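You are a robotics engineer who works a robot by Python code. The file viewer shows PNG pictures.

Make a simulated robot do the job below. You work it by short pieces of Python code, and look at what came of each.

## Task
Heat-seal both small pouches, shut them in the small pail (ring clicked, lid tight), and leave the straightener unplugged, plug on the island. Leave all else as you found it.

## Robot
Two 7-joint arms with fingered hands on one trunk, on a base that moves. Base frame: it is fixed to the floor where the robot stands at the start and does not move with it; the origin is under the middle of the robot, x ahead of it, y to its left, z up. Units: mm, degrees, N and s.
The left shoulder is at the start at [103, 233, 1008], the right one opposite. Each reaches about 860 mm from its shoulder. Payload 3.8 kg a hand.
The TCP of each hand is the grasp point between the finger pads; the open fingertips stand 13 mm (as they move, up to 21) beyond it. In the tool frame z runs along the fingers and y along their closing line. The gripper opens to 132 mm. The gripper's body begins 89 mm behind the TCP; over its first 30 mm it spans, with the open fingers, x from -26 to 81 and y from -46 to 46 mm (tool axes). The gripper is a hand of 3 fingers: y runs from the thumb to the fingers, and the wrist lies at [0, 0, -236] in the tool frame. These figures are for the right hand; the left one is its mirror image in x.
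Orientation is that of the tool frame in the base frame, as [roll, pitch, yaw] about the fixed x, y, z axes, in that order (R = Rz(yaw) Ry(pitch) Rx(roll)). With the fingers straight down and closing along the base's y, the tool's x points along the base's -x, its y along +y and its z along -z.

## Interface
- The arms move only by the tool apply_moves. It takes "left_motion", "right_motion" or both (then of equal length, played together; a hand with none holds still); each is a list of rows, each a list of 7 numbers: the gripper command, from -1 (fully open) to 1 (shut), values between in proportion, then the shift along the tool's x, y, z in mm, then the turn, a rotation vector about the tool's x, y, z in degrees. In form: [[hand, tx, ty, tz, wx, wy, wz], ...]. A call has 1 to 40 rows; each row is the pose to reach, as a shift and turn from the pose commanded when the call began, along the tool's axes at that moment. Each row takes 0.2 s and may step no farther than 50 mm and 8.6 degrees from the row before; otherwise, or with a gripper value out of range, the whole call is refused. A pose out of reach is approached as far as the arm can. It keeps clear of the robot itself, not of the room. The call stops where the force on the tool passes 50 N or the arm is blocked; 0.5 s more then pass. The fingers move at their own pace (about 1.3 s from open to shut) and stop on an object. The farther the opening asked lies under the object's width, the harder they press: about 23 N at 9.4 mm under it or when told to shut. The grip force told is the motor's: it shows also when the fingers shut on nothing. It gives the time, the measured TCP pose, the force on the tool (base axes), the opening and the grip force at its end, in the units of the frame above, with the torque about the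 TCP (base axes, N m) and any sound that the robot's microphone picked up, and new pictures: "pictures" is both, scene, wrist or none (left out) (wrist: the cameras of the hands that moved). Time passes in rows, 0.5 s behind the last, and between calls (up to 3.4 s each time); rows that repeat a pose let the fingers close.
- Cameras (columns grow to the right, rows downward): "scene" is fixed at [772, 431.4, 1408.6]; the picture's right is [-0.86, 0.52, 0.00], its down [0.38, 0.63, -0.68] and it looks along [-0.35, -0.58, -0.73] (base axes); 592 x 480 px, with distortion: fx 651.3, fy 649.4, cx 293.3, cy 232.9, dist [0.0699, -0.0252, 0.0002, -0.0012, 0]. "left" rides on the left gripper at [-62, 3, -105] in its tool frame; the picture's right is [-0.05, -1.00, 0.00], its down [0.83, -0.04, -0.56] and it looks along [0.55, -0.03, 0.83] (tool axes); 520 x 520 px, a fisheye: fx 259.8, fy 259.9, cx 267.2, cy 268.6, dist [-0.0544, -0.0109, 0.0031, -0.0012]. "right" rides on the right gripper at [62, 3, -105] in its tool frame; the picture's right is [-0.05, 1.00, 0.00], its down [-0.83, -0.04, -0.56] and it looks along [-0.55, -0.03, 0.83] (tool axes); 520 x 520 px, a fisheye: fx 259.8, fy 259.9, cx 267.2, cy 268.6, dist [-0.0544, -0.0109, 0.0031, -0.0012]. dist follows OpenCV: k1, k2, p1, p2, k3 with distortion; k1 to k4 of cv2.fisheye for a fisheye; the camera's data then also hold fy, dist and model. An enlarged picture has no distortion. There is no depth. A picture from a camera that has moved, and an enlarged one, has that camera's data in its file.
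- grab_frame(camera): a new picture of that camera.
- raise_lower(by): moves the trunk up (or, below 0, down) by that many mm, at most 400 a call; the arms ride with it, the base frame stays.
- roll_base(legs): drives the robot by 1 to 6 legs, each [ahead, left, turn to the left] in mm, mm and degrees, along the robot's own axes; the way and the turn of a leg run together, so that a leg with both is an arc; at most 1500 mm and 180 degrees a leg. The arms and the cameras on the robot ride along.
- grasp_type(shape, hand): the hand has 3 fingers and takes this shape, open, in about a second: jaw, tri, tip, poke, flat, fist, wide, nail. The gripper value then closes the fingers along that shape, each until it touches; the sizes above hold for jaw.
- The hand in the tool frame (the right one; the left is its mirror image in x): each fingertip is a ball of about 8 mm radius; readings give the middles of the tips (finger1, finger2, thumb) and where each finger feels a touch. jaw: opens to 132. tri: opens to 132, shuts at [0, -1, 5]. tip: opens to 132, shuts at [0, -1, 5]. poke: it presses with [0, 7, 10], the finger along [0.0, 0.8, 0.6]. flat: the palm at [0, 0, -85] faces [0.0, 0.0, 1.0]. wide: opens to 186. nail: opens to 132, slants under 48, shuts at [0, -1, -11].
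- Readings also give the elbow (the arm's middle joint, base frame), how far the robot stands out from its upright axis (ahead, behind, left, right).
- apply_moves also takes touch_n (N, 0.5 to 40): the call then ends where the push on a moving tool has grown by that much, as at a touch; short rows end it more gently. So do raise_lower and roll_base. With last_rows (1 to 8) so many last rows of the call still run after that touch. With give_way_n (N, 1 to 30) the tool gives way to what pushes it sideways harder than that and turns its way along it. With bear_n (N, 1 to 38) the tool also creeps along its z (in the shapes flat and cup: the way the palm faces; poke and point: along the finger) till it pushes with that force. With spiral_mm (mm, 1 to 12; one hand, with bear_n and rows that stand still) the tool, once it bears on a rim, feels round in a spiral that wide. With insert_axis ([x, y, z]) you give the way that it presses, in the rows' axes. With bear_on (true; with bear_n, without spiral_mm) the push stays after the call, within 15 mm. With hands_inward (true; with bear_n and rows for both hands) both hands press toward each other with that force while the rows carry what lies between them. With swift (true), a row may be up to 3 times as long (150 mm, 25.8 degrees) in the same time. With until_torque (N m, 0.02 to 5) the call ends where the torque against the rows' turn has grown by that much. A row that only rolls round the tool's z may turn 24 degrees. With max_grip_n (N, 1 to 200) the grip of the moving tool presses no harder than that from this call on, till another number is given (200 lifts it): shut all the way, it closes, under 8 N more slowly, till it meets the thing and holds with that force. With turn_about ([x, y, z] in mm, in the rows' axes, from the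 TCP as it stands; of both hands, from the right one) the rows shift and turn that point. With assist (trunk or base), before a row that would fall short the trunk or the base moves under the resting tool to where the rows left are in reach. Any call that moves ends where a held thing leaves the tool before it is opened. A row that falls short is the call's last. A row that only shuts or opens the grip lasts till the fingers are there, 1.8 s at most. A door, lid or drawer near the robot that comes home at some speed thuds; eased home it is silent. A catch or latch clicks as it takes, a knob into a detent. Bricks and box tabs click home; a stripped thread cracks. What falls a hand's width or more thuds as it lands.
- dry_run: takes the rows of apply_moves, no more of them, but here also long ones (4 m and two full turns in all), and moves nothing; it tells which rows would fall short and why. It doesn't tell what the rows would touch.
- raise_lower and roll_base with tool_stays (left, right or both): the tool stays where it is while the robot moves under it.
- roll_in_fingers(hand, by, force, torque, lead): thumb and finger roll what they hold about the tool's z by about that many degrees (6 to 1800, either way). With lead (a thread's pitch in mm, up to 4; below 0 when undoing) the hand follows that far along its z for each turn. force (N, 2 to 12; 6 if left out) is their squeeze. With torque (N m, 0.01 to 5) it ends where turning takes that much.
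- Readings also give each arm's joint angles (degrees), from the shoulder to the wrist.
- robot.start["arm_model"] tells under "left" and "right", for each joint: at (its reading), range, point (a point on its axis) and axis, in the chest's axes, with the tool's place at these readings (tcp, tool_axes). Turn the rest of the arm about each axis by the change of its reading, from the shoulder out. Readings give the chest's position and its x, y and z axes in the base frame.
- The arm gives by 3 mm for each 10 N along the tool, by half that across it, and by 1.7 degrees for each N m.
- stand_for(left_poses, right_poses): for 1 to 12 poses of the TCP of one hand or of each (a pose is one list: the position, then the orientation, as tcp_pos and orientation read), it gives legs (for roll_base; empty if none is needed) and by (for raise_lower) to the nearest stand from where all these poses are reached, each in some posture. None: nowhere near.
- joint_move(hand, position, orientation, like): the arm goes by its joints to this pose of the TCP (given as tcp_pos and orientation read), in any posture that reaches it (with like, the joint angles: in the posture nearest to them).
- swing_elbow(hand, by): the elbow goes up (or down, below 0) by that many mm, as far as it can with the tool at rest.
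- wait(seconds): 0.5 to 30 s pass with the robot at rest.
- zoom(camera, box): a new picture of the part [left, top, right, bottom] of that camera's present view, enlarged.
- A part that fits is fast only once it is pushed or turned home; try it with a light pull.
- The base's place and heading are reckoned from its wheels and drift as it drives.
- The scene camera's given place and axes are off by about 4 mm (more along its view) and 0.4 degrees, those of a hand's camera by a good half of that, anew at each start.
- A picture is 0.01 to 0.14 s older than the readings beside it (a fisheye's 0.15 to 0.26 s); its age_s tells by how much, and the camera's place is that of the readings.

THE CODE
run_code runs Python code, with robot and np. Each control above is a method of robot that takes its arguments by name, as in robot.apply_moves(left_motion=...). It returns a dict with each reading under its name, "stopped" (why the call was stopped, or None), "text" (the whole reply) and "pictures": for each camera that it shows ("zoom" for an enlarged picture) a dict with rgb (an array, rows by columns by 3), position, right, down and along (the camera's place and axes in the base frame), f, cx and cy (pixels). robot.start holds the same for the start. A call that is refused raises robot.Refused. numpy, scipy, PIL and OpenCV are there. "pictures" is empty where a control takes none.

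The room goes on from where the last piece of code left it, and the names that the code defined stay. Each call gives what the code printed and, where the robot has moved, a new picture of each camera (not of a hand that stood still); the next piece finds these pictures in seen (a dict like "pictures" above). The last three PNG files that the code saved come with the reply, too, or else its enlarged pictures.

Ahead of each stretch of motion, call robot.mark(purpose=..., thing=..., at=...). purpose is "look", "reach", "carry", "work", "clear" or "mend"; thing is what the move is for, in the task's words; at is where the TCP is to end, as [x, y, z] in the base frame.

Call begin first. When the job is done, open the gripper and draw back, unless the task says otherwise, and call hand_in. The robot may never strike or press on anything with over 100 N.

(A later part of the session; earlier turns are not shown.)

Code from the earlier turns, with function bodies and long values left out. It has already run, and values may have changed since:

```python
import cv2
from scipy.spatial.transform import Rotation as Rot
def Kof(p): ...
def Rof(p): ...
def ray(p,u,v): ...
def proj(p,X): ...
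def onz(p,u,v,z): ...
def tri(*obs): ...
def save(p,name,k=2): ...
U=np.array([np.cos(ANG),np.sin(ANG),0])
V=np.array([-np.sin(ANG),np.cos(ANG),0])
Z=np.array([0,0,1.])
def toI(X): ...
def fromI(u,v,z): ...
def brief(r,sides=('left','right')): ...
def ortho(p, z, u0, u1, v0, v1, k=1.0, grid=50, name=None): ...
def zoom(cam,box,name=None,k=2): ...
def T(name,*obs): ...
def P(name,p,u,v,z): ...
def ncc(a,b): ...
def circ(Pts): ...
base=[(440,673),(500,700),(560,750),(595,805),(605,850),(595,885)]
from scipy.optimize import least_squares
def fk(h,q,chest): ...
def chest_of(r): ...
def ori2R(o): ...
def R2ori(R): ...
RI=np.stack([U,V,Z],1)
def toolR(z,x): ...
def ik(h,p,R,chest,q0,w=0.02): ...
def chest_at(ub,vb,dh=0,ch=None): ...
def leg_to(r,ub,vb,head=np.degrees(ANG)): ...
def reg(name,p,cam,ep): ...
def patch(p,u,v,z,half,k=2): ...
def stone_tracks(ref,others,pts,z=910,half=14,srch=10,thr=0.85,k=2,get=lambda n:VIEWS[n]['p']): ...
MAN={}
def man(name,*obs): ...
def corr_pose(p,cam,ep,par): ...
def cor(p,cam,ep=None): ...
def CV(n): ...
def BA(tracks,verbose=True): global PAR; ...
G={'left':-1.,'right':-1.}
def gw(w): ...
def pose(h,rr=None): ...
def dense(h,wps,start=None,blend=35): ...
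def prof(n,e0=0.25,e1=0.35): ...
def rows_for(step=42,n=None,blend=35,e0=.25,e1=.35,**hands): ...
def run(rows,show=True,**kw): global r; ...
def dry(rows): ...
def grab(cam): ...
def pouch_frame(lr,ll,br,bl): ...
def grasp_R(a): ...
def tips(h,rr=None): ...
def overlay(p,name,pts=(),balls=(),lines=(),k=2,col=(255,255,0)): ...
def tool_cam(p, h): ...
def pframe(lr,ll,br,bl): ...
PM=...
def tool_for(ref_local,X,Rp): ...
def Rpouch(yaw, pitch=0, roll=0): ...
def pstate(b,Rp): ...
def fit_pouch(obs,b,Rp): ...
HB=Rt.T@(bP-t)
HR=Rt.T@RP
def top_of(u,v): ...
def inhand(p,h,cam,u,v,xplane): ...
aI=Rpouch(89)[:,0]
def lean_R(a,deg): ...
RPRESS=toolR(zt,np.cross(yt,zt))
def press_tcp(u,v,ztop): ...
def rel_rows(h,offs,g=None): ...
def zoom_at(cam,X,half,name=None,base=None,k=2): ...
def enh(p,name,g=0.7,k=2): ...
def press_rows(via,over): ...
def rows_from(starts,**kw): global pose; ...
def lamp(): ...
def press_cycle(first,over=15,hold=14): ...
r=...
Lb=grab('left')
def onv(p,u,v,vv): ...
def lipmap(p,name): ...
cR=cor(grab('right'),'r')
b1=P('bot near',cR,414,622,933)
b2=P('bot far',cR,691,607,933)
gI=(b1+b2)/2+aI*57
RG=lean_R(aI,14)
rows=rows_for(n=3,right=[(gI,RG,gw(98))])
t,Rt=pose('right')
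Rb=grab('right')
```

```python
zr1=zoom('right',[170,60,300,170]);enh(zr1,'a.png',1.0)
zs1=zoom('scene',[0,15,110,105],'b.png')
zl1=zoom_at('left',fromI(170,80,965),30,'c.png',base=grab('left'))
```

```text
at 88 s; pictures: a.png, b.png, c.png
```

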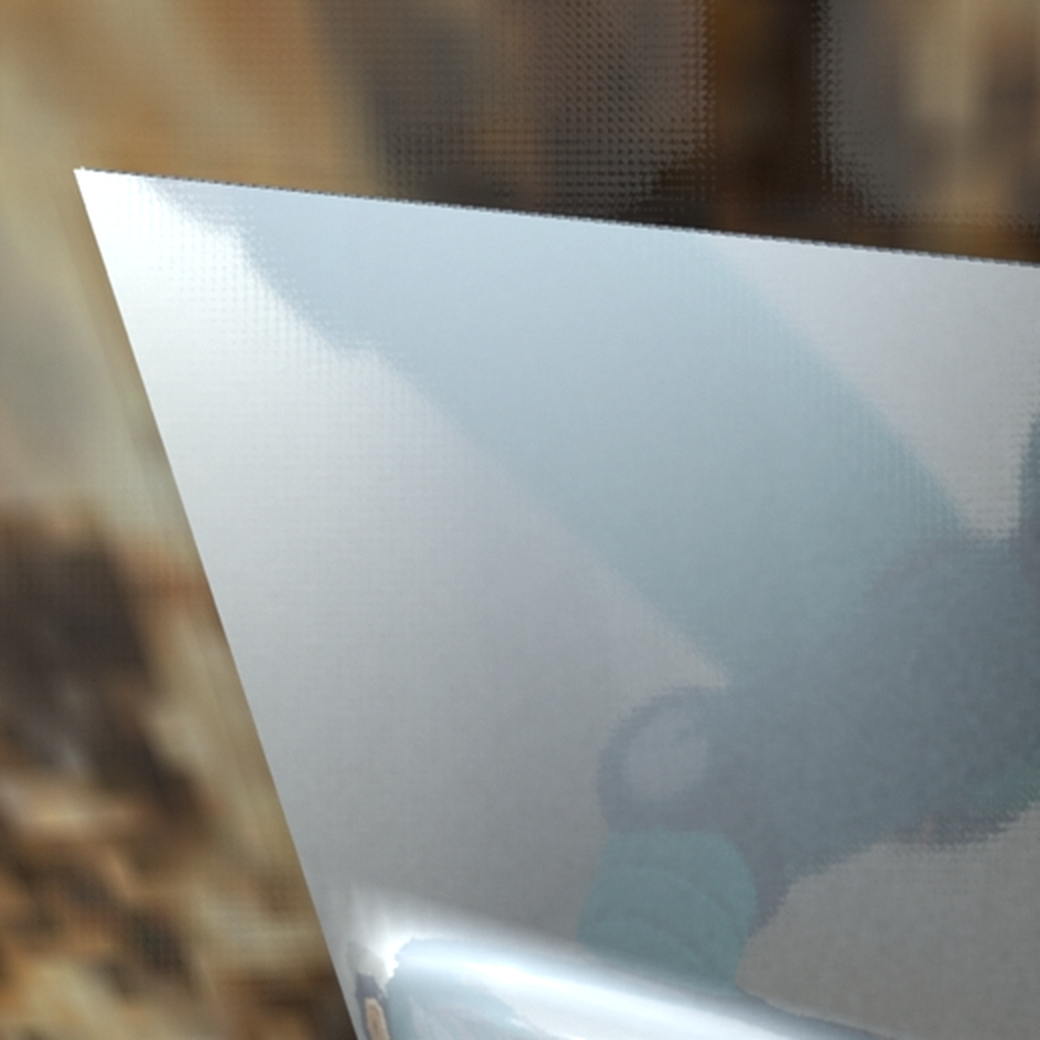

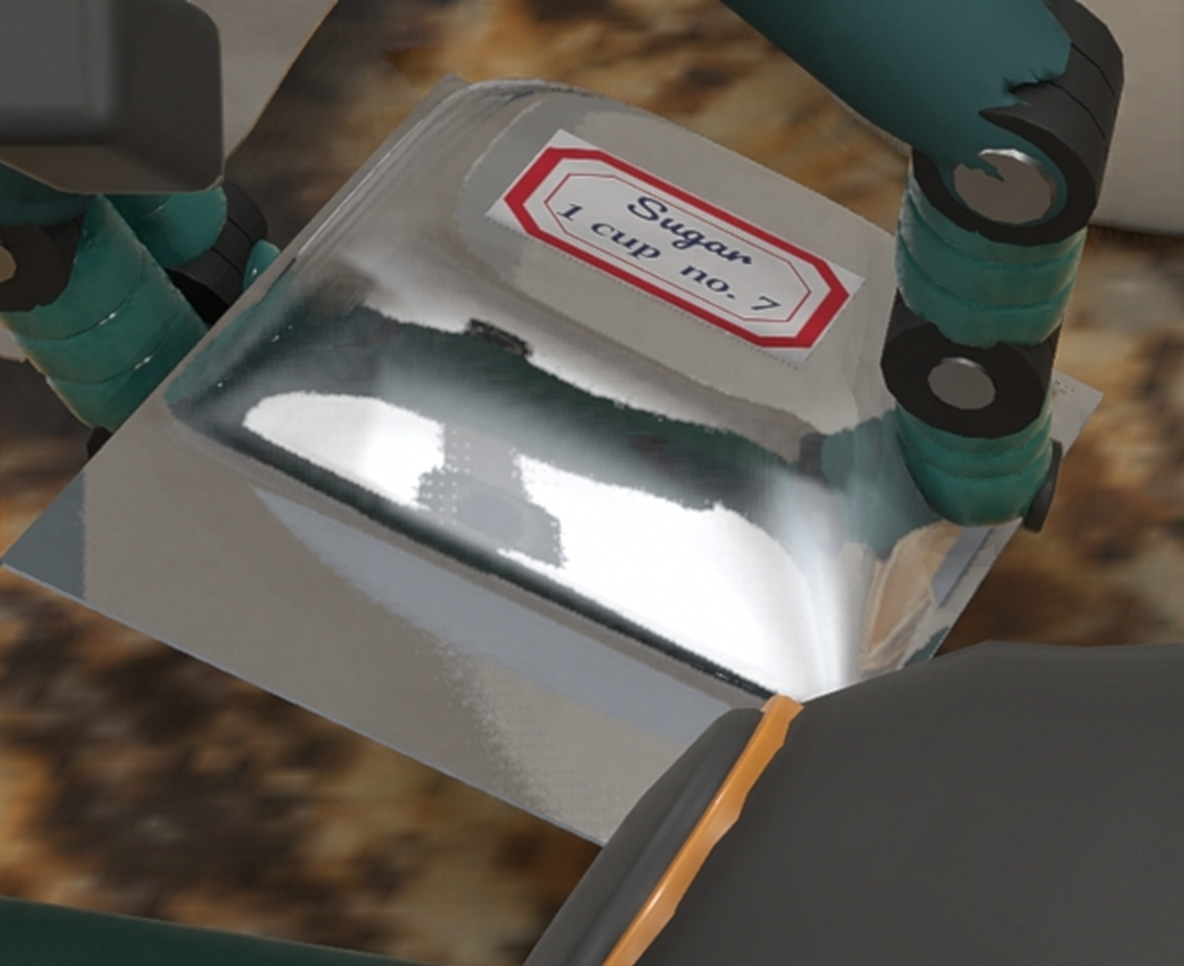

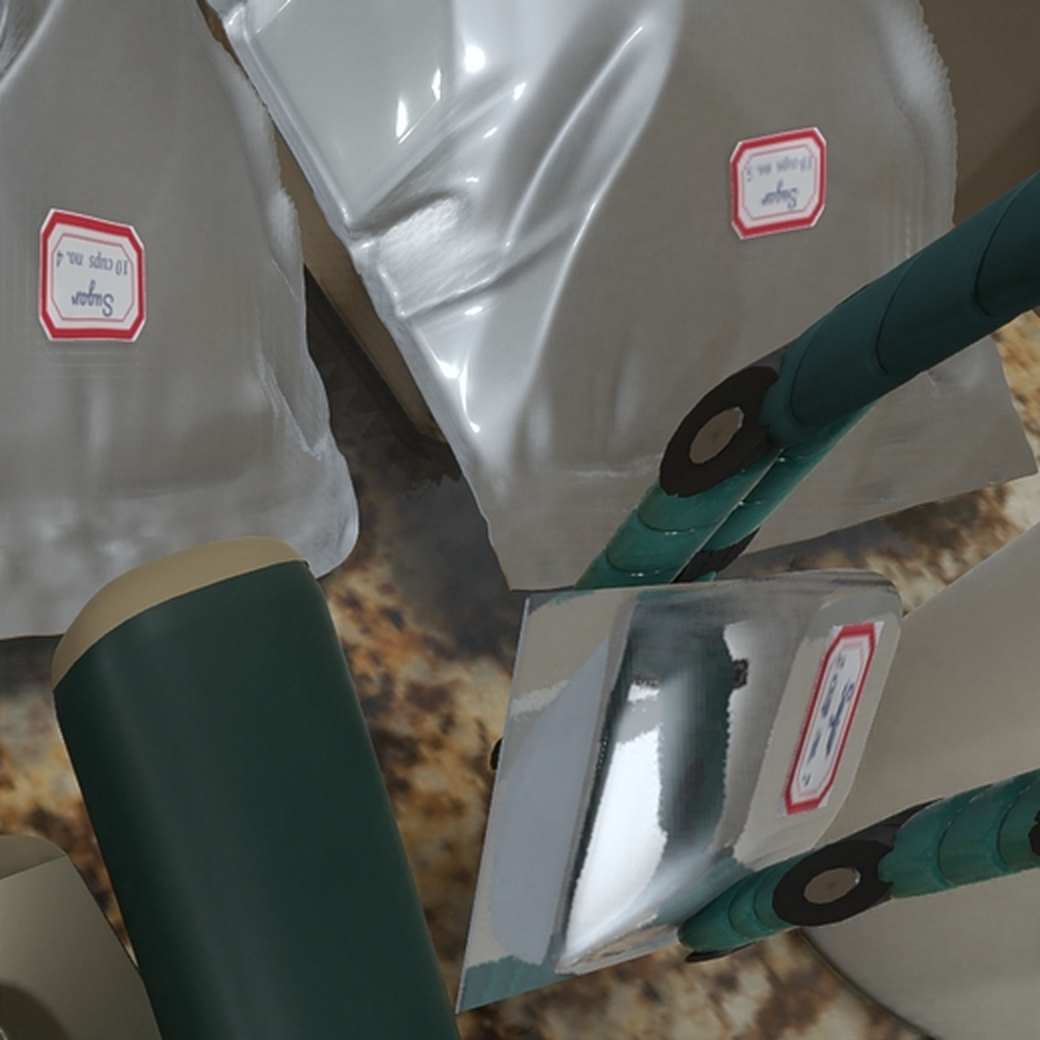

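```python
cR=cor(Rb,'r');cS=cor(zs1,'s');cL=cor(zl1,'l')
t,Rt=pose('right')
bP,RP=fit_pouch([(cR,'lr',336,145),(cR,'ll',846,210),(cR,'nr',447,523),(cR,'nl',602,587),(cR,'fl',588,636),(cR,'bl',668,652),
 (cS,'ll',0,563),(cS,'bl',450,73),(cS,'br',1103,393),(cS,'fl',559,128),(cS,'fr',866,279),(cS,'nl',485,215),(cS,'nr',803,366),
 (cL,'ll',526,598),(cL,'lr',458,1013)],t+Rt@HB,Rt@HR)
pstate(bP,RP)
rimA=[(20,656),(100,672),(200,713),(300,778),(380,855),(430,925),(440,965),(420,1001),(370,1014),(300,1005),(200,968),(100,912),(0,830)]
rimB=[(0,538),(100,595),(200,668),(300,757),(370,838),(405,905),(413,950),(395,997),(350,1014),(300,1016),(200,993),(100,948),(0,888)]
def fit_circle3(obs,x0):
    def f(x):
        o=[]
        for p,pts in obs:
            for u,v in pts:
                X=toI(onz(p,u/2,v/2,x[2]));o.append(np.hypot(X[0]-x[0],X[1]-x[1])-x[3])
        return o
    o=least_squares(f,x0);return o.x,np.std(o.fun)
print('rim',fit_circle3([(CV('ZR3'),rimA),(CV('ZR7'),rimB)],[119,-158,1050,84]))
baseS=[(185,270),(230,322),(300,362),(400,391),(520,402),(640,397),(760,372),(880,328),(960,275),(1015,210)]
print('base S',circ([toI(onz(CV('ZS3'),u/2,v/2,912)) for u,v in baseS]))
print('base R',circ([toI(onz(CV('ZR3'),u/2,v/2,912)) for u,v in base]))
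```

```text
res [3.7 4.2 1.9 4.8 2.9 3.6 6.5 4.2 2.  1.1 0.7 1.4 1.4 3.4 1.1 5.4] scale y,z,x % [-3.  -5.6 13.5]
ypr [ 88.3  10.2 -27.8] {'lr': array([136.9, 112.5, 946.7]), 'll': array([216.3, 102.7, 988. ]), 'br': array([132.7, -25.2, 921.9]), 'bl': array([212.1, -35. , 963.2])}
in hand [-69.    3.3  36.7] [  0.7  24.  152.2]
touch [ 87.1 -20.1 -11.6]
touch [ 66.1 -29.4  -7.2]
touch [76.1 32.4 18.8]
tip [ 87.7 -22.7 -16.8]
tip [ 65.2 -32.5 -10.9]
tip [75.8 36.6 21.5]
rim (array([ 119.7, -166.3, 1047.4,   88.1]), np.float64(1.8039465559563883))
base S (array([ 115.8, -164.6]), np.float64(85.5), np.float64(0.2))
base R (array([ 114.4, -164.1]), np.float64(84.3), np.float64(0.22))
at 88 s; pictures: none, as the robot has not moved
```

```python
RV=lean_R(aI,-3)
pA=fromI(117,-172,1112)
rows=rows_for(step=26,blend=25,right=[(fromI(158,35,1040),lean_R(aI,9)),(fromI(145,5,1116),lean_R(aI,5)),(pA,RV)]);dry(rows)
robot.mark(purpose='carry',thing='small pouch no. 7',at=[float(x) for x in fromI(117,-172,950)])
run(rows);print(r['right_fingertips'])
R10=grab('right');save(R10,'a.png');ZS5=zoom('scene',[20,0,230,90],'b.png')
```

```text
18 rows: every row is in reach
right fingertips at the last pose, as now bent (base frame): [[521.0, -503.0, 1108.0], [513.0, -526.0, 1107.0], [454.0, -475.0, 1108.0]]
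t 91.8 stopped None
right I [ 118.8 -172.6 1110.9] pos [486.9, -498.0, 1110.9] ori [-179.9, -2.9, 57.5] F [-0.3, -0.2, -1.9] T [0.01, 0.0, 0.0] w 56.6 gf 11.9 
   q [98.1, 93.9, -78.9, 79.5, 108.1, -99.0, 9.5] elbow [-173.8 -197.5 1293.7]
base [374.5, 155.0, -31.7] chest [363.2, 163.5, 1180.0] trunk [-478.0, 3.0]
  > right_touch: [[9.2, 27.1, 2.3], [-12.9, 33.7, 2.7], [0.2, -32.6, 4.7]]
[[12.5, 32.2, 4.9], [-12.1, 37.8, 5.1], [-0.1, -38.3, 4.0]]
at 92 s; pictures: scene, right, a.png, b.png
```

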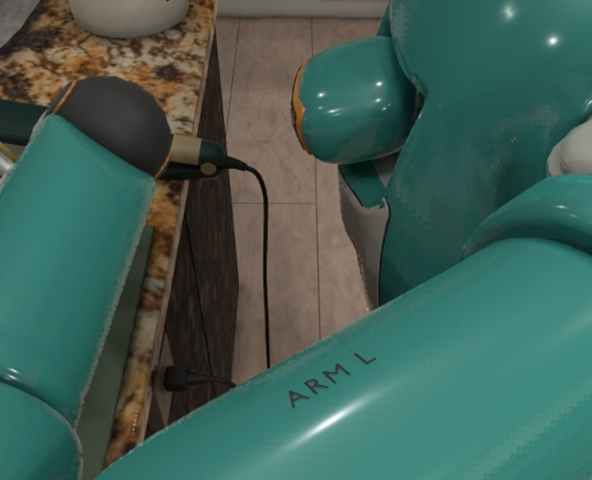

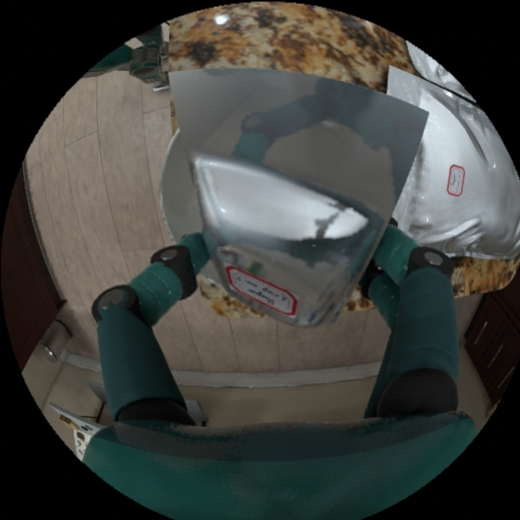

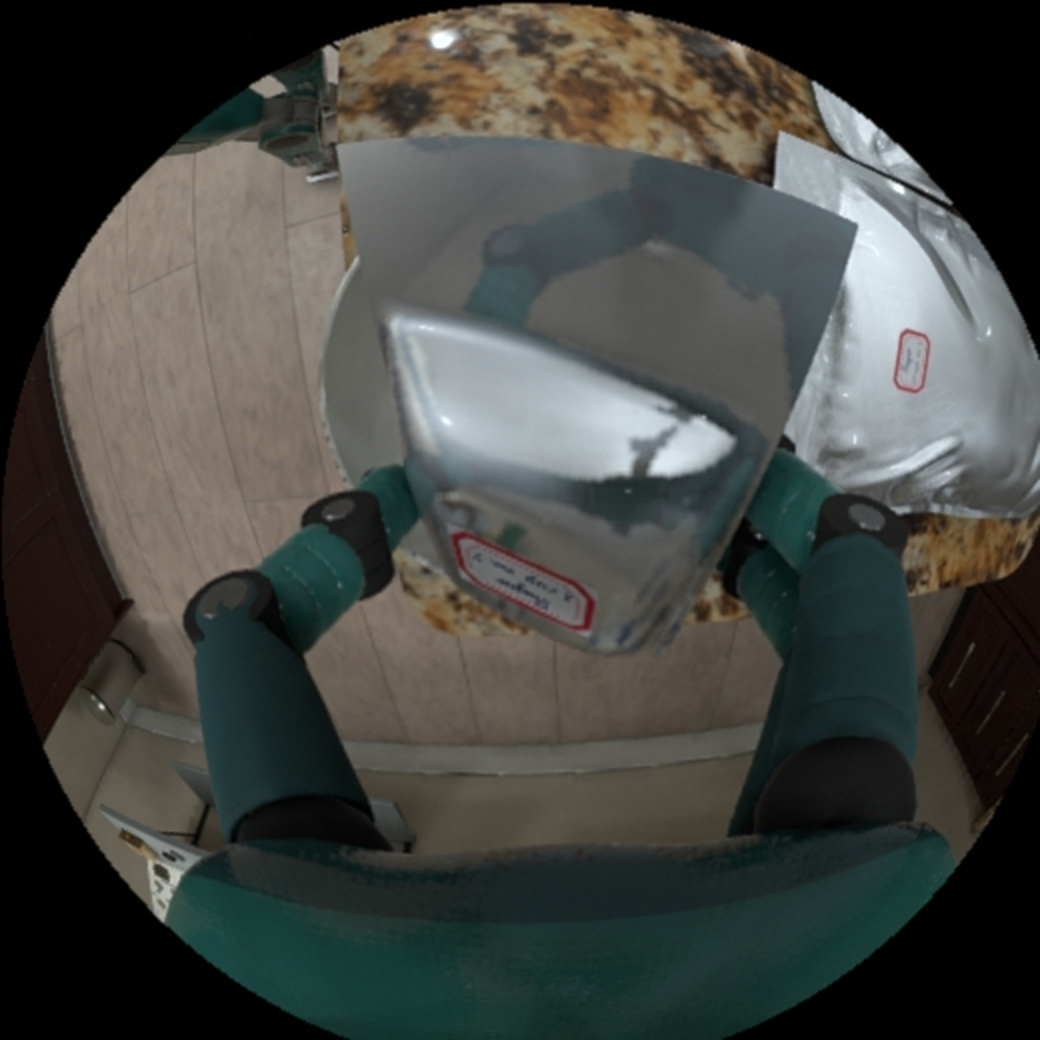

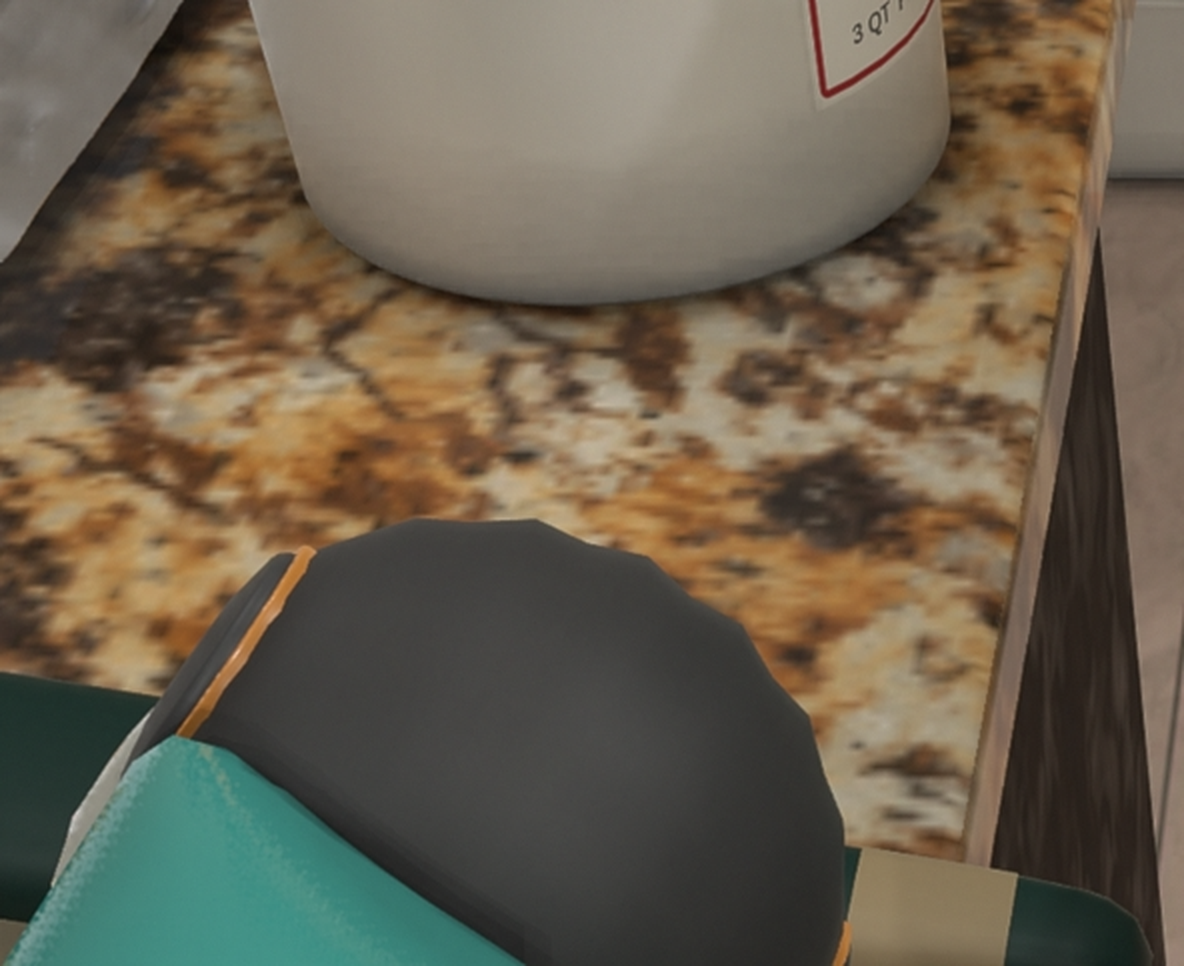

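```python
def circ3(c,rad,n=72): return [fromI(c[0]+rad*np.cos(a),c[1]+rad*np.sin(a),c[2]) for a in np.linspace(0,2*np.pi,n+1)]
def fit_held(obs,h,b,Rp,t,Rt):
    y=Rt[:,1]
    def pts(x,P):
        Rr=Rot.from_rotvec(x[3:6]).as_matrix()@Rp;w=(np.array(P,float)-[50,0,0])@Rr.T
        return b+Rp@[50,0,0]+x[:3]+w+x[6]*np.outer(w@y,y)
    def f(x):
        o=[]
        for p,k,u,v in obs:
            c,d=ray(p,u/2,v/2);w=pts(x,[PM[k]])[0]-c;o+=list(w-d*(w@d))
        return o+[(x[6]+0.1)*15]
    o=least_squares(f,np.zeros(7));print('res',np.linalg.norm(np.reshape(o.fun[:-1],(-1,3)),axis=1),'squeeze %',round(o.x[6]*100,1))
    Rr=Rot.from_rotvec(o.x[3:6]).as_matrix()@Rp;print('ypr',Rot.from_matrix(RI.T@Rr).as_euler('ZYX',degrees=True)*[1,-1,1])
    return {k:pts(o.x,[PM[k]])[0] for k in PM}
t0_,Rt0_=tool_cam(Rb,'right');HB=Rt0_.T@(bP-t0_);HR=Rt0_.T@RP
cR=cor(R10,'r');t,Rt=pose('right')
C=fit_held([(cR,'lr',336,145),(cR,'ll',858,224),(cR,'nr',447,524),(cR,'nl',602,588),(cR,'fl',588,637),(cR,'bl',667,654)],'right',t+Rt@HB,Rt@HR,t,Rt)
for k in('lr','ll','br','bl'): print(k,toI(C[k]))
C0=fit_held([(cor(Rb,'r'),'lr',336,145),(cor(Rb,'r'),'ll',846,210),(cor(Rb,'r'),'nr',447,523),(cor(Rb,'r'),'nl',602,587),(cor(Rb,'r'),'fl',588,636),(cor(Rb,'r'),'bl',668,652),
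 (cS,'ll',0,563),(cS,'bl',450,73),(cS,'br',1103,393),(cS,'fl',559,128),(cS,'fr',866,279),(cS,'nl',485,215),(cS,'nr',803,366),(cL,'ll',526,598),(cL,'lr',458,1013)],'right',bP,RP,t0_,Rt0_)
for k in('lr','ll','br','bl'): print(k,toI(t+Rt@Rt0_.T@(C0[k]-t0_)))
overlay(cR,'a.png',list(C.values()),[],[circ3((116,-165,1047),86)])
Lb=grab('left');print(proj(cor(Lb,'l'),fromI(116,-165,1080)))
zl2=zoom('left',[470,110,520,190],'b.png')
```

```text
res [1.  0.5 0.8 0.8 0.3 0.9] squeeze % -7.6
ypr [ 85.7  26.4 -23.6]
lr [  90.3  -87.2 1133.6]
ll [ 165.1 -109.2 1165.9]
br [  81.4 -212.3 1071.4]
bl [ 156.3 -234.3 1103.7]
res [4.6 5.8 4.6 5.9 5.  4.8 5.8 5.4 2.6 2.4 2.2 2.6 2.7 2.7 2. ] squeeze % -5.0
ypr [ 85.8   7.6 -25.3]
lr [  84.3  -89.9 1124.6]
ll [ 160.8 -111.8 1158.3]
br [  74.3 -217.  1066.7]
bl [ 150.8 -238.8 1100.4]
[[-1000. -1000.]]
at 92 s; pictures: a.png, b.png
```

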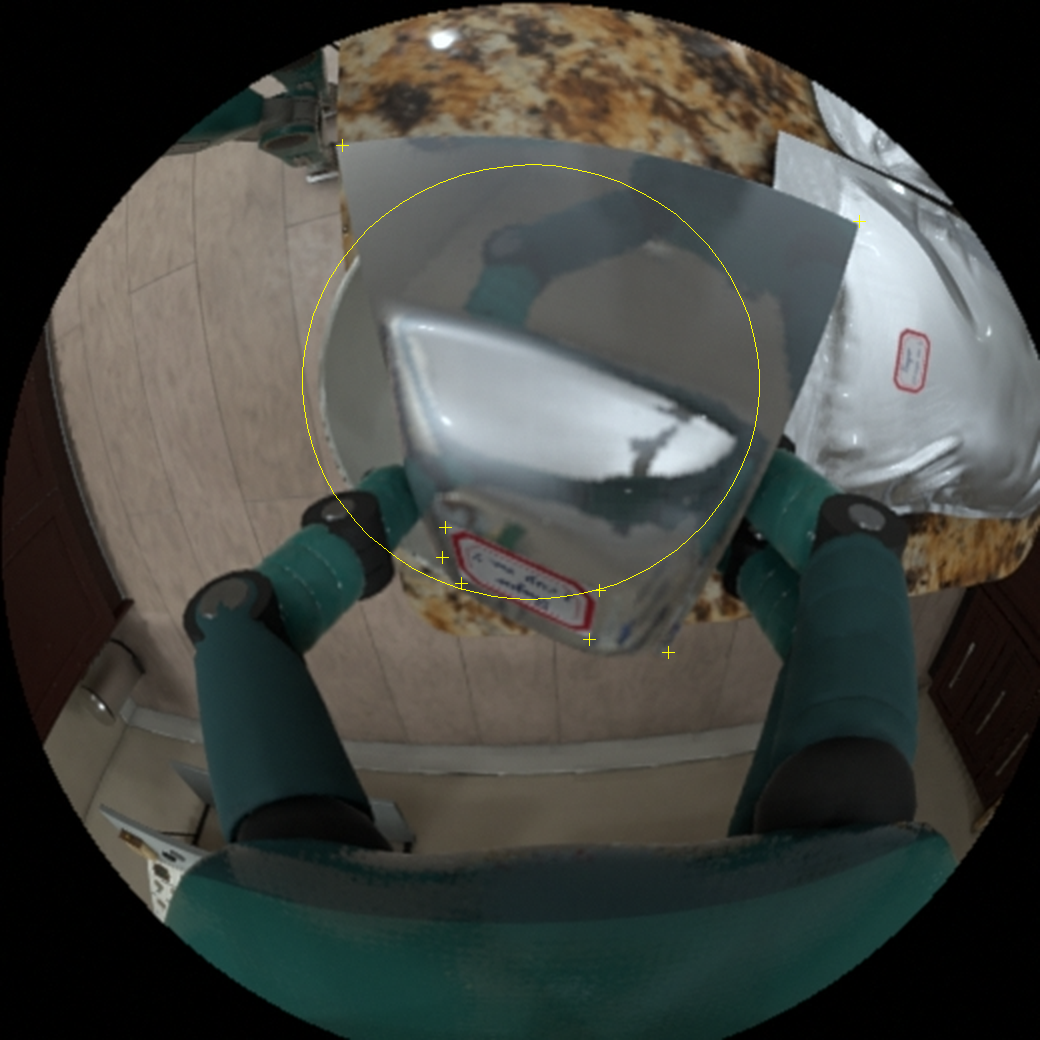

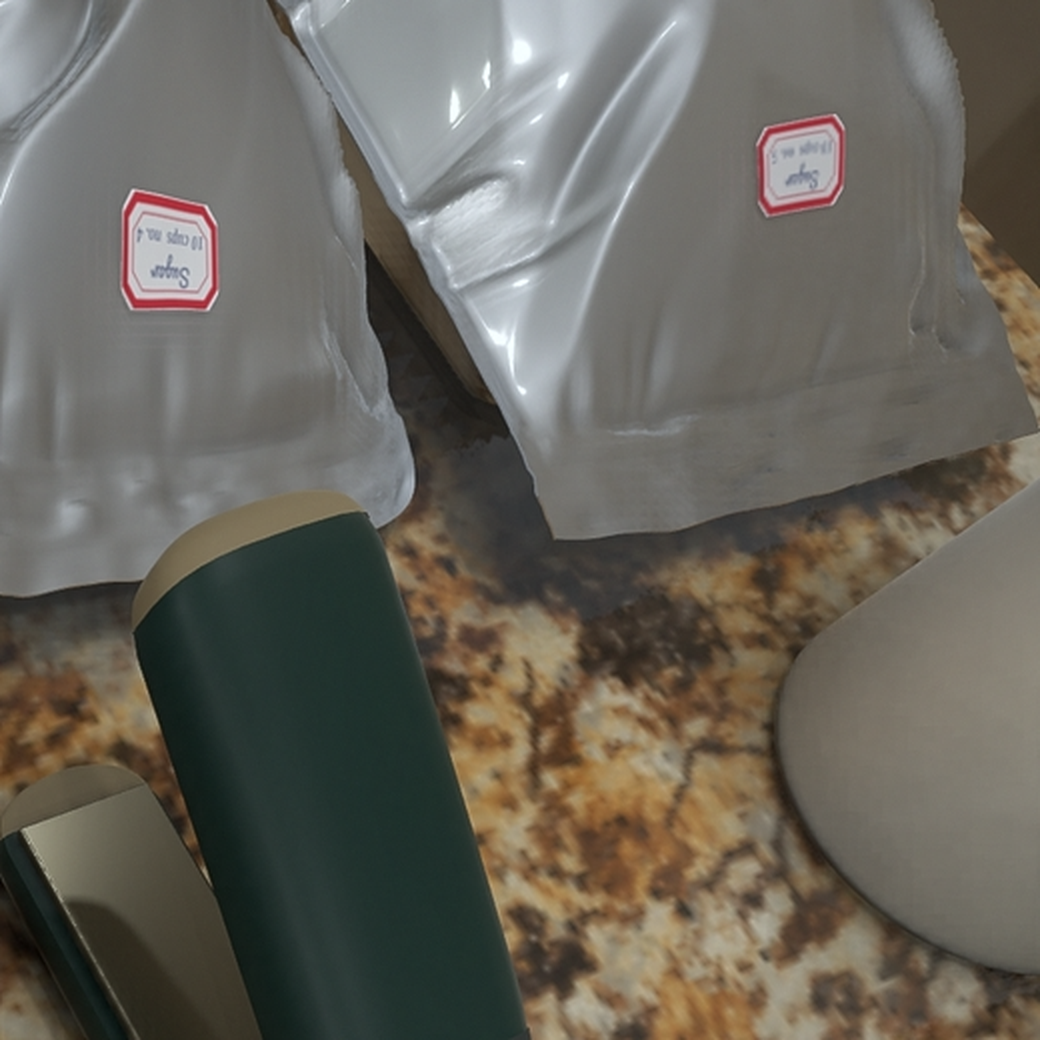

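```python
RV=lean_R(aI,-8)
run(rows_for(step=14,blend=10,e0=0.05,e1=0.15,right=[(fromI(119.5,-175,1088),RV),(fromI(119.5,-175,950),RV)]),touch_n=2.5);print(r['right_fingertips'])
R11=grab('right');save(R11,'a.png')
```

```text
t 98.7 stopped stopped in row 13 (right hand): the force on the tool changed by as much as was asked; the commanded pose now lies on the row's line, as far along as the tool got
right I [ 118.8 -173.1  961.5] pos [486.7, -498.5, 961.5] ori [179.9, -8.1, 57.6] F [-0.2, -0.5, 1.6] T [0.03, 0.06, -0.01] w 40.0 gf 12.1 
   q [80.8, 92.6, -84.2, 82.2, 112.8, -76.4, 4.5] elbow [-176.2 -205.2 1254.7]
base [374.5, 155.0, -31.7] chest [361.4, 165.1, 1181.9] trunk [-479.0, 2.0]
  > right_touch: [[11.4, 19.3, 1.2], [-11.2, 20.0, 0.9], [-1.4, -20.9, 5.4]]
[[11.8, 24.0, 4.5], [-12.4, 25.6, 3.1], [-0.7, -26.4, 3.2]]
at 99 s; pictures: scene, right, a.png
```

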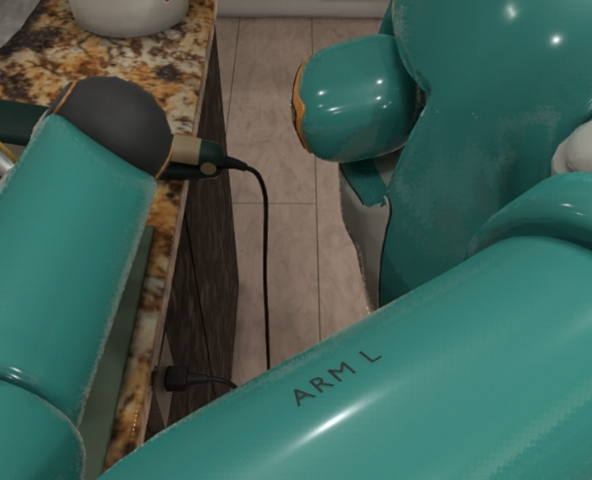

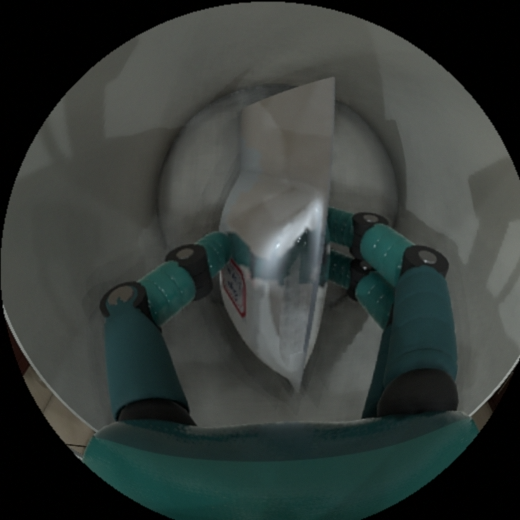

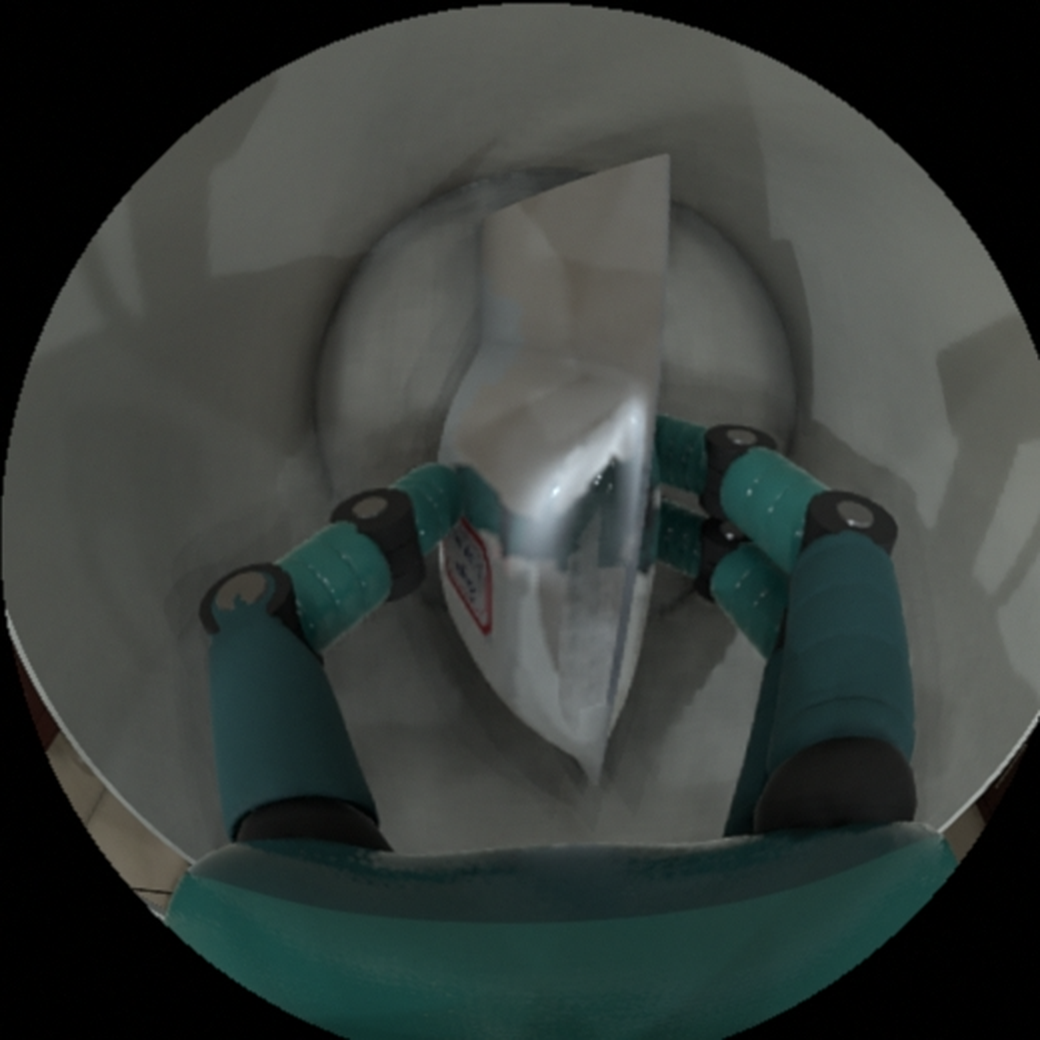

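```python
t,Rt=pose('right');G['right']=gw(42);y=Rt[:,1]
robot.mark(purpose='clear',thing='small pouch no. 7',at=[float(x) for x in fromI(120,-168,1085)])
run(rows_for(n=9,blend=4,e0=0,e1=.01,right=[(t-y*10+Z*1,Rt,gw(44)),(t-y*3+V*3,lean_R(aI,-5),gw(70)),(t+y*1+V*6+Z*3,lean_R(aI,-2),gw(92))]),touch_n=6)
save(grab('right'),'a.png')
if r['stopped'] is None:
    run(rows_for(step=26,right=[(fromI(120,-167,1075),lean_R(aI,0))]))
    R12=grab('right');save(R12,'b.png')
```

```text
t 101.0 stopped None
right I [ 120.5 -167.   963.5] pos [491.3, -494.2, 963.5] ori [-180.0, -1.7, 58.1] F [1.1, -0.5, -0.3] T [0.0, 0.0, 0.04] w 91.5 gf 0.0 
   q [82.7, 92.2, -84.4, 87.1, 105.3, -77.2, 11.4] elbow [-170.7 -203.3 1257.4]
base [374.5, 155.0, -31.7] chest [361.6, 164.9, 1181.9] trunk [-479.0, 2.0]
t 102.8 stopped None
right I [ 119.9 -165.9 1073.7] pos [491.3, -492.9, 1073.7] ori [179.8, -0.4, 57.7] F [-0.3, -0.1, -0.6] T [-0.05, 0.02, -0.02] w 92.0 gf 0.0 
   q [92.0, 93.8, -77.4, 84.4, 105.3, -93.8, 12.3] elbow [-176.3 -199.7 1281.7]
base [374.5, 155.0, -31.7] chest [361.5, 164.9, 1181.9] trunk [-479.0, 2.0]
at 103 s; pictures: scene, right, a.png, b.png
```

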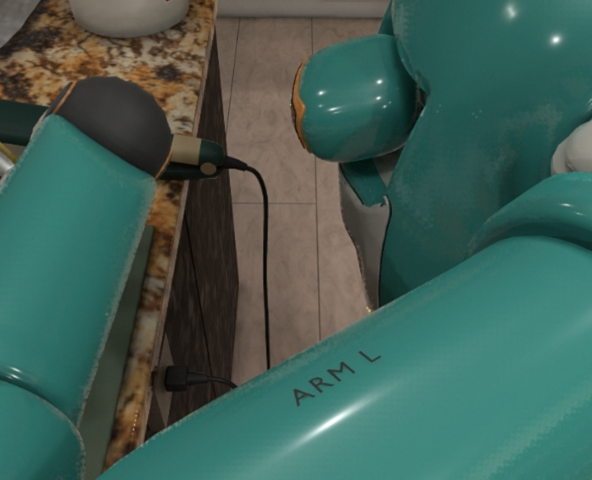

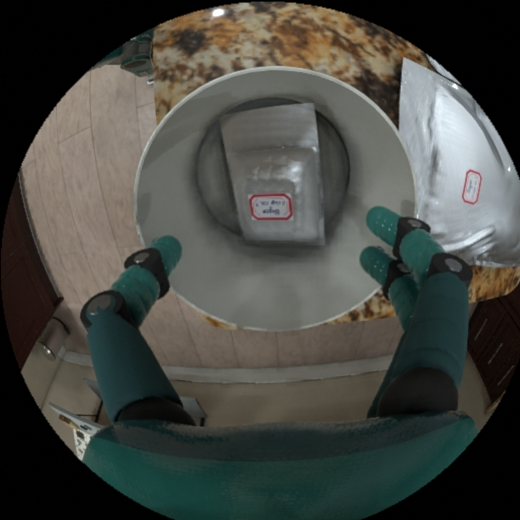

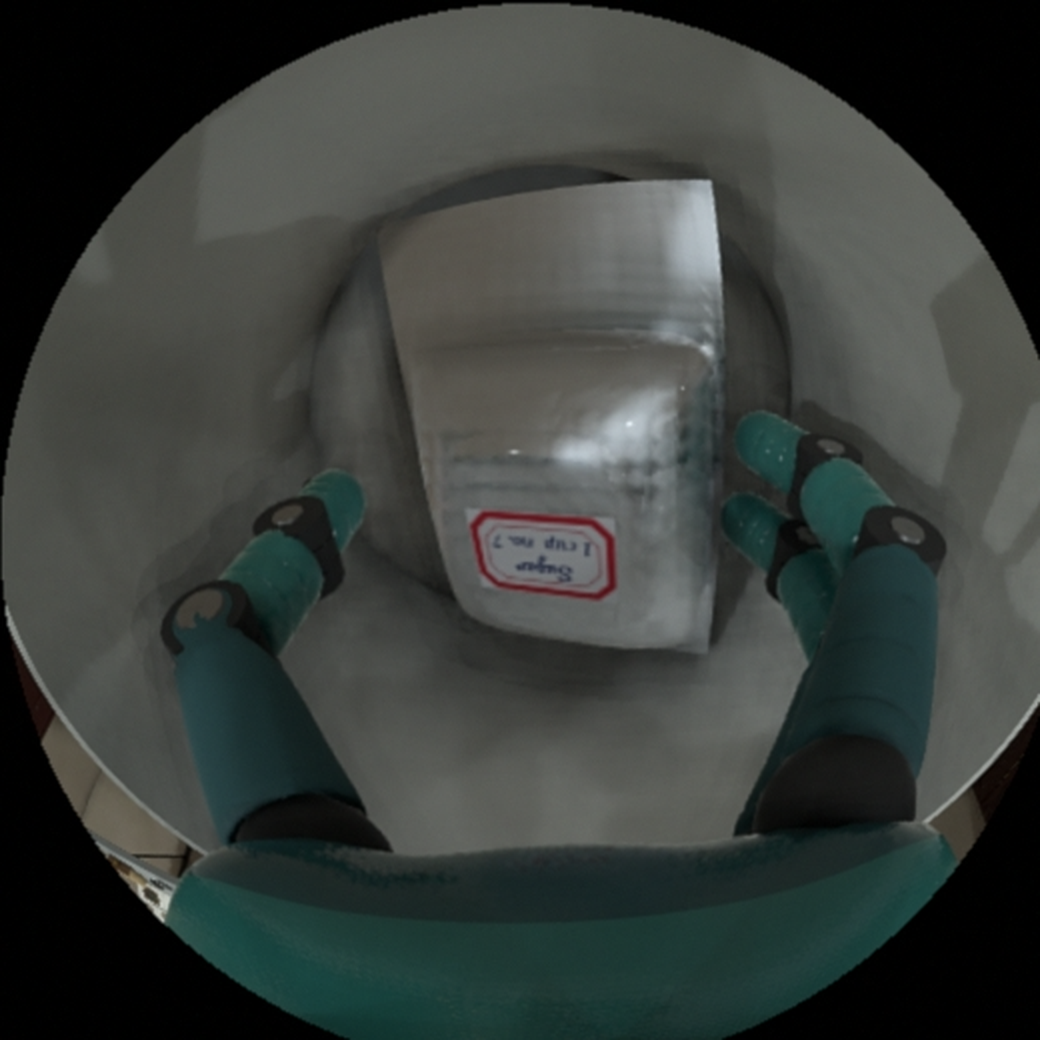

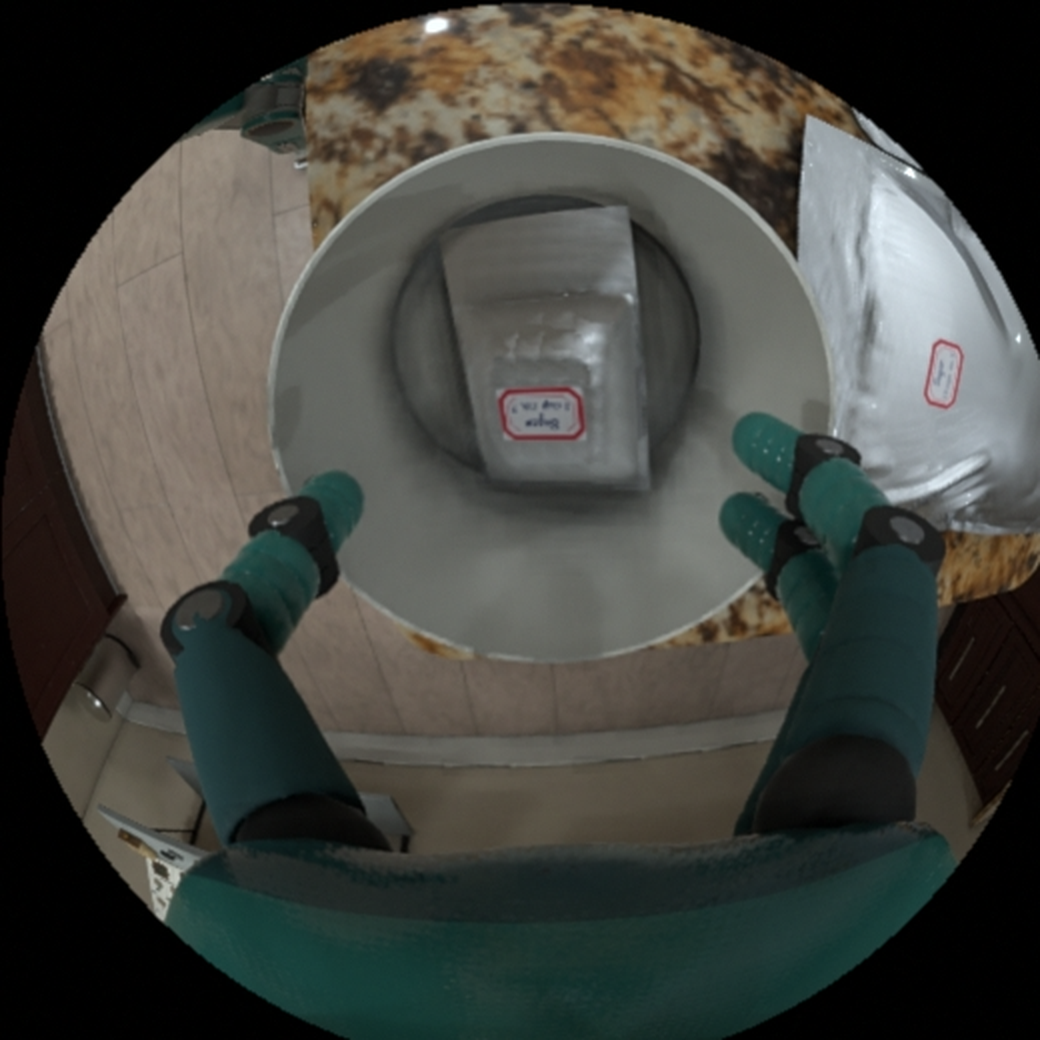

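```python
zr2=zoom('right',[205,85,335,170]);enh(zr2,'a.png',1.0)
def edge_fit(p,c,rad,z,span=8,n=90,sign=1,skip=None,chan=None):
    # radial edge search round a horizontal circle; returns pixel points
    g=p['rgb'].astype(np.float32);g=g.mean(2) if chan is None else chan(g);out=[]
    for a in np.linspace(0,2*np.pi,n,endpoint=False):
        rs=np.arange(rad-span,rad+span,0.25);X=np.array([fromI(c[0]+q*np.cos(a),c[1]+q*np.sin(a),z) for q in rs]);uv=proj(p,X).astype(np.float32)
        if uv.min()<2 or uv.max()>g.shape[0]-3: continue
        v=cv2.remap(g,uv[None,:,0],uv[None,:,1],cv2.INTER_CUBIC)[0];v=cv2.GaussianBlur(v[None],(0,0),1.5)[0]
        d=np.gradient(v)*sign if sign else v-cv2.GaussianBlur(v[None],(0,0),10)[0];i=np.argmax(d[3:-3])+3;out.append((uv[i,0]*2,uv[i,1]*2,d[i]))
    return np.array(out)
def rfit(p,pts,z,x0):
    Q=np.array([toI(onz(p,u/2,v/2,z)) for u,v in pts[:,:2]])
    o=least_squares(lambda x:np.hypot(Q[:,0]-x[0],Q[:,1]-x[1])-x[2],x0,loss='cauchy',f_scale=0.4);return o.x,np.median(abs(o.fun))
cR=cor(R12,'r')
rimC=[(550,134),(440,158),(340,220),(285,310),(273,400),(285,490),(380,612),(470,652),(560,660),(660,642),(740,595),(825,460),(830,370),(800,275),(730,195),(640,148)]
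print(fit_circle3([(cR,rimC)],[119,-165,1047,85]))
for z in (1042,1047,1052): print(z,circ([toI(onz(cR,u/2,v/2,z)) for u,v in rimC]))
print('with far views',fit_circle3([(cR,rimC),(CV('ZR3'),rimA),(CV('ZR7'),rimB)],[119,-165,1047,85]))
print('floor',circ([toI(onz(cR,u/2,v/2,914.5)) for u,v in [(545,195),(460,215),(405,280),(392,340),(415,420),(470,468),(690,400),(700,330),(670,255)]]))
b,Rp=fit_pouch([(cR,'lr',441,238),(cR,'ll',628,205),(cR,'bl',650,490),(cR,'br',490,485),(cR,'nr',495,390),(cR,'nl',585,385),(cR,'fl',587,441),(cR,'fr',502,441)],fromI(120,-235,940),Rpouch(90))
print(Rot.from_matrix(RI.T@Rp).as_euler('ZYX',degrees=True),{k:toI(b+Rp@PM[k]) for k in PM})
```

```text
(array([ 123.9, -108.7, 1185.4,    0. ]), np.float64(5.925099558673169e-09))
1042 (array([ 126.3, -166.1]), np.float64(92.5), np.float64(0.67))
1047 (array([ 126.2, -164.1]), np.float64(89.3), np.float64(0.65))
1052 (array([ 126.1, -162.1]), np.float64(86.0), np.float64(0.62))
with far views (array([ 122.2, -165.2, 1047.3,   88.2]), np.float64(2.807560239969998))
floor (array([ 126.6, -162. ]), np.float64(84.0), np.float64(0.81))
res [1.2 1.1 1.7 1.1 0.5 2.1 0.3 1.5 0.5] scale y,z,x % [ 0.8  7.  -1. ]
[ 93.5   1.4 -18.9] {'lr': array([ 80.2, -94.6, 926.4]), 'll': array([165.1, -88.6, 955.5]), 'br': array([  88.7, -234.3,  929.9]), 'bl': array([ 173.7, -228.3,  959. ]), 'nr': array([ 102.3, -171.6,  956.5]), 'nl': array([ 139.1, -169.1,  969.1]), 'fr': array([ 103.8, -197.6,  957.1]), 'fl': array([ 140.7, -195. ,  969.8])}
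at 103 s; pictures: a.png
```

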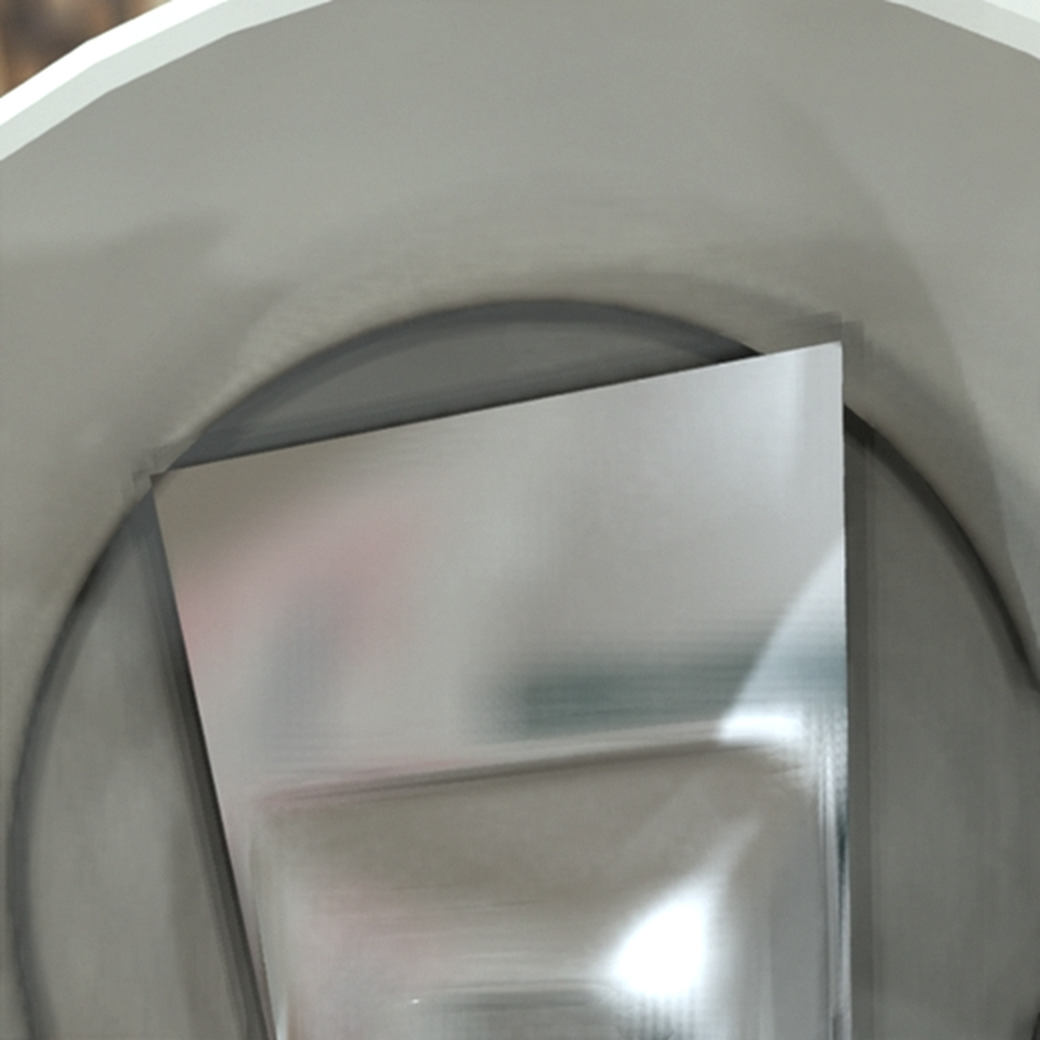

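```python
lidpts=[(535,216),(400,238),(280,320),(205,440),(185,540),(215,700),(300,820),(430,905),(590,935),(740,895),(860,790),(915,620),(895,480),(820,360),(690,255)]
for z in (928,932): print('lid',z,circ([toI(onz(CV('ZL3'),u/2,v/2,z)) for u,v in lidpts]))
botB,aB=pouch_frame(*[MAN[k]['X'] for k in('B lip r','B lip l','B bot r','B bot l')])
RB=lean_R(aB,5);gB=botB+aB*51;gB[2]=932.5
preB=gB-RB[:,2]*68-RB[:,1]*1.5;print(toI(gB),toI(preB))
rows=rows_for(step=44,blend=45,right=[(fromI(125,-120,1100),lean_R(aI,0),gw(96)),(fromI(140,380,1065),RB,gw(104)),(preB,RB)],
   left=[(fromI(138,430,1035),RPRESS),(fromI(150,665,1050),RPRESS)]);dry(rows)
robot.mark(purpose='reach',thing='small pouch no. 6',at=[float(x) for x in gB])
run(rows)
R13=grab('right');save(R13,'a.png')
```

```text
lid 928 (array([136.7, 616.6]), np.float64(86.8), np.float64(0.96))
lid 932 (array([138.1, 615.9]), np.float64(85.8), np.float64(0.95))
[154.7 467.5 932.5] [ 148.9  465.9 1000.2]
20 rows: every row is in reach
left fingertips at the last pose, as now bent (base frame): [[956.0, 193.0, 1057.0], [942.0, 207.0, 1042.0], [948.0, 201.0, 1050.0]]
right fingertips at the last pose, as now bent (base frame): [[861.0, 83.0, 992.0], [881.0, 71.0, 994.0], [817.0, -18.0, 995.0]]
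t 107.2 stopped None
left I [ 149.3  665.3 1050.1] pos [948.3, 202.0, 1050.1] ori [179.7, 41.8, 122.0] F [0.4, 0.0, -0.5] T [-0.01, -0.01, 0.04] w 0.2 gf 22.6 
   q [78.4, 107.6, -74.4, 123.9, -86.3, 36.2, -77.5] elbow [-249.6  873.3 1285.1]
right I [148.8 464.1 997.4] pos [843.3, 30.4, 997.4] ori [-179.5, 4.9, 150.4] F [-0.8, 0.8, -0.1] T [0.01, 0.01, -0.03] w 102.6 gf 0.0 
   q [107.4, 10.1, -77.5, 62.4, 93.9, -87.2, -17.8] elbow [  15.4  187.2 1236.5]
base [374.5, 155.0, -31.7] chest [361.3, 165.1, 1182.1] trunk [-479.0, 2.0]
at 107 s; pictures: scene, right, left, a.png
```

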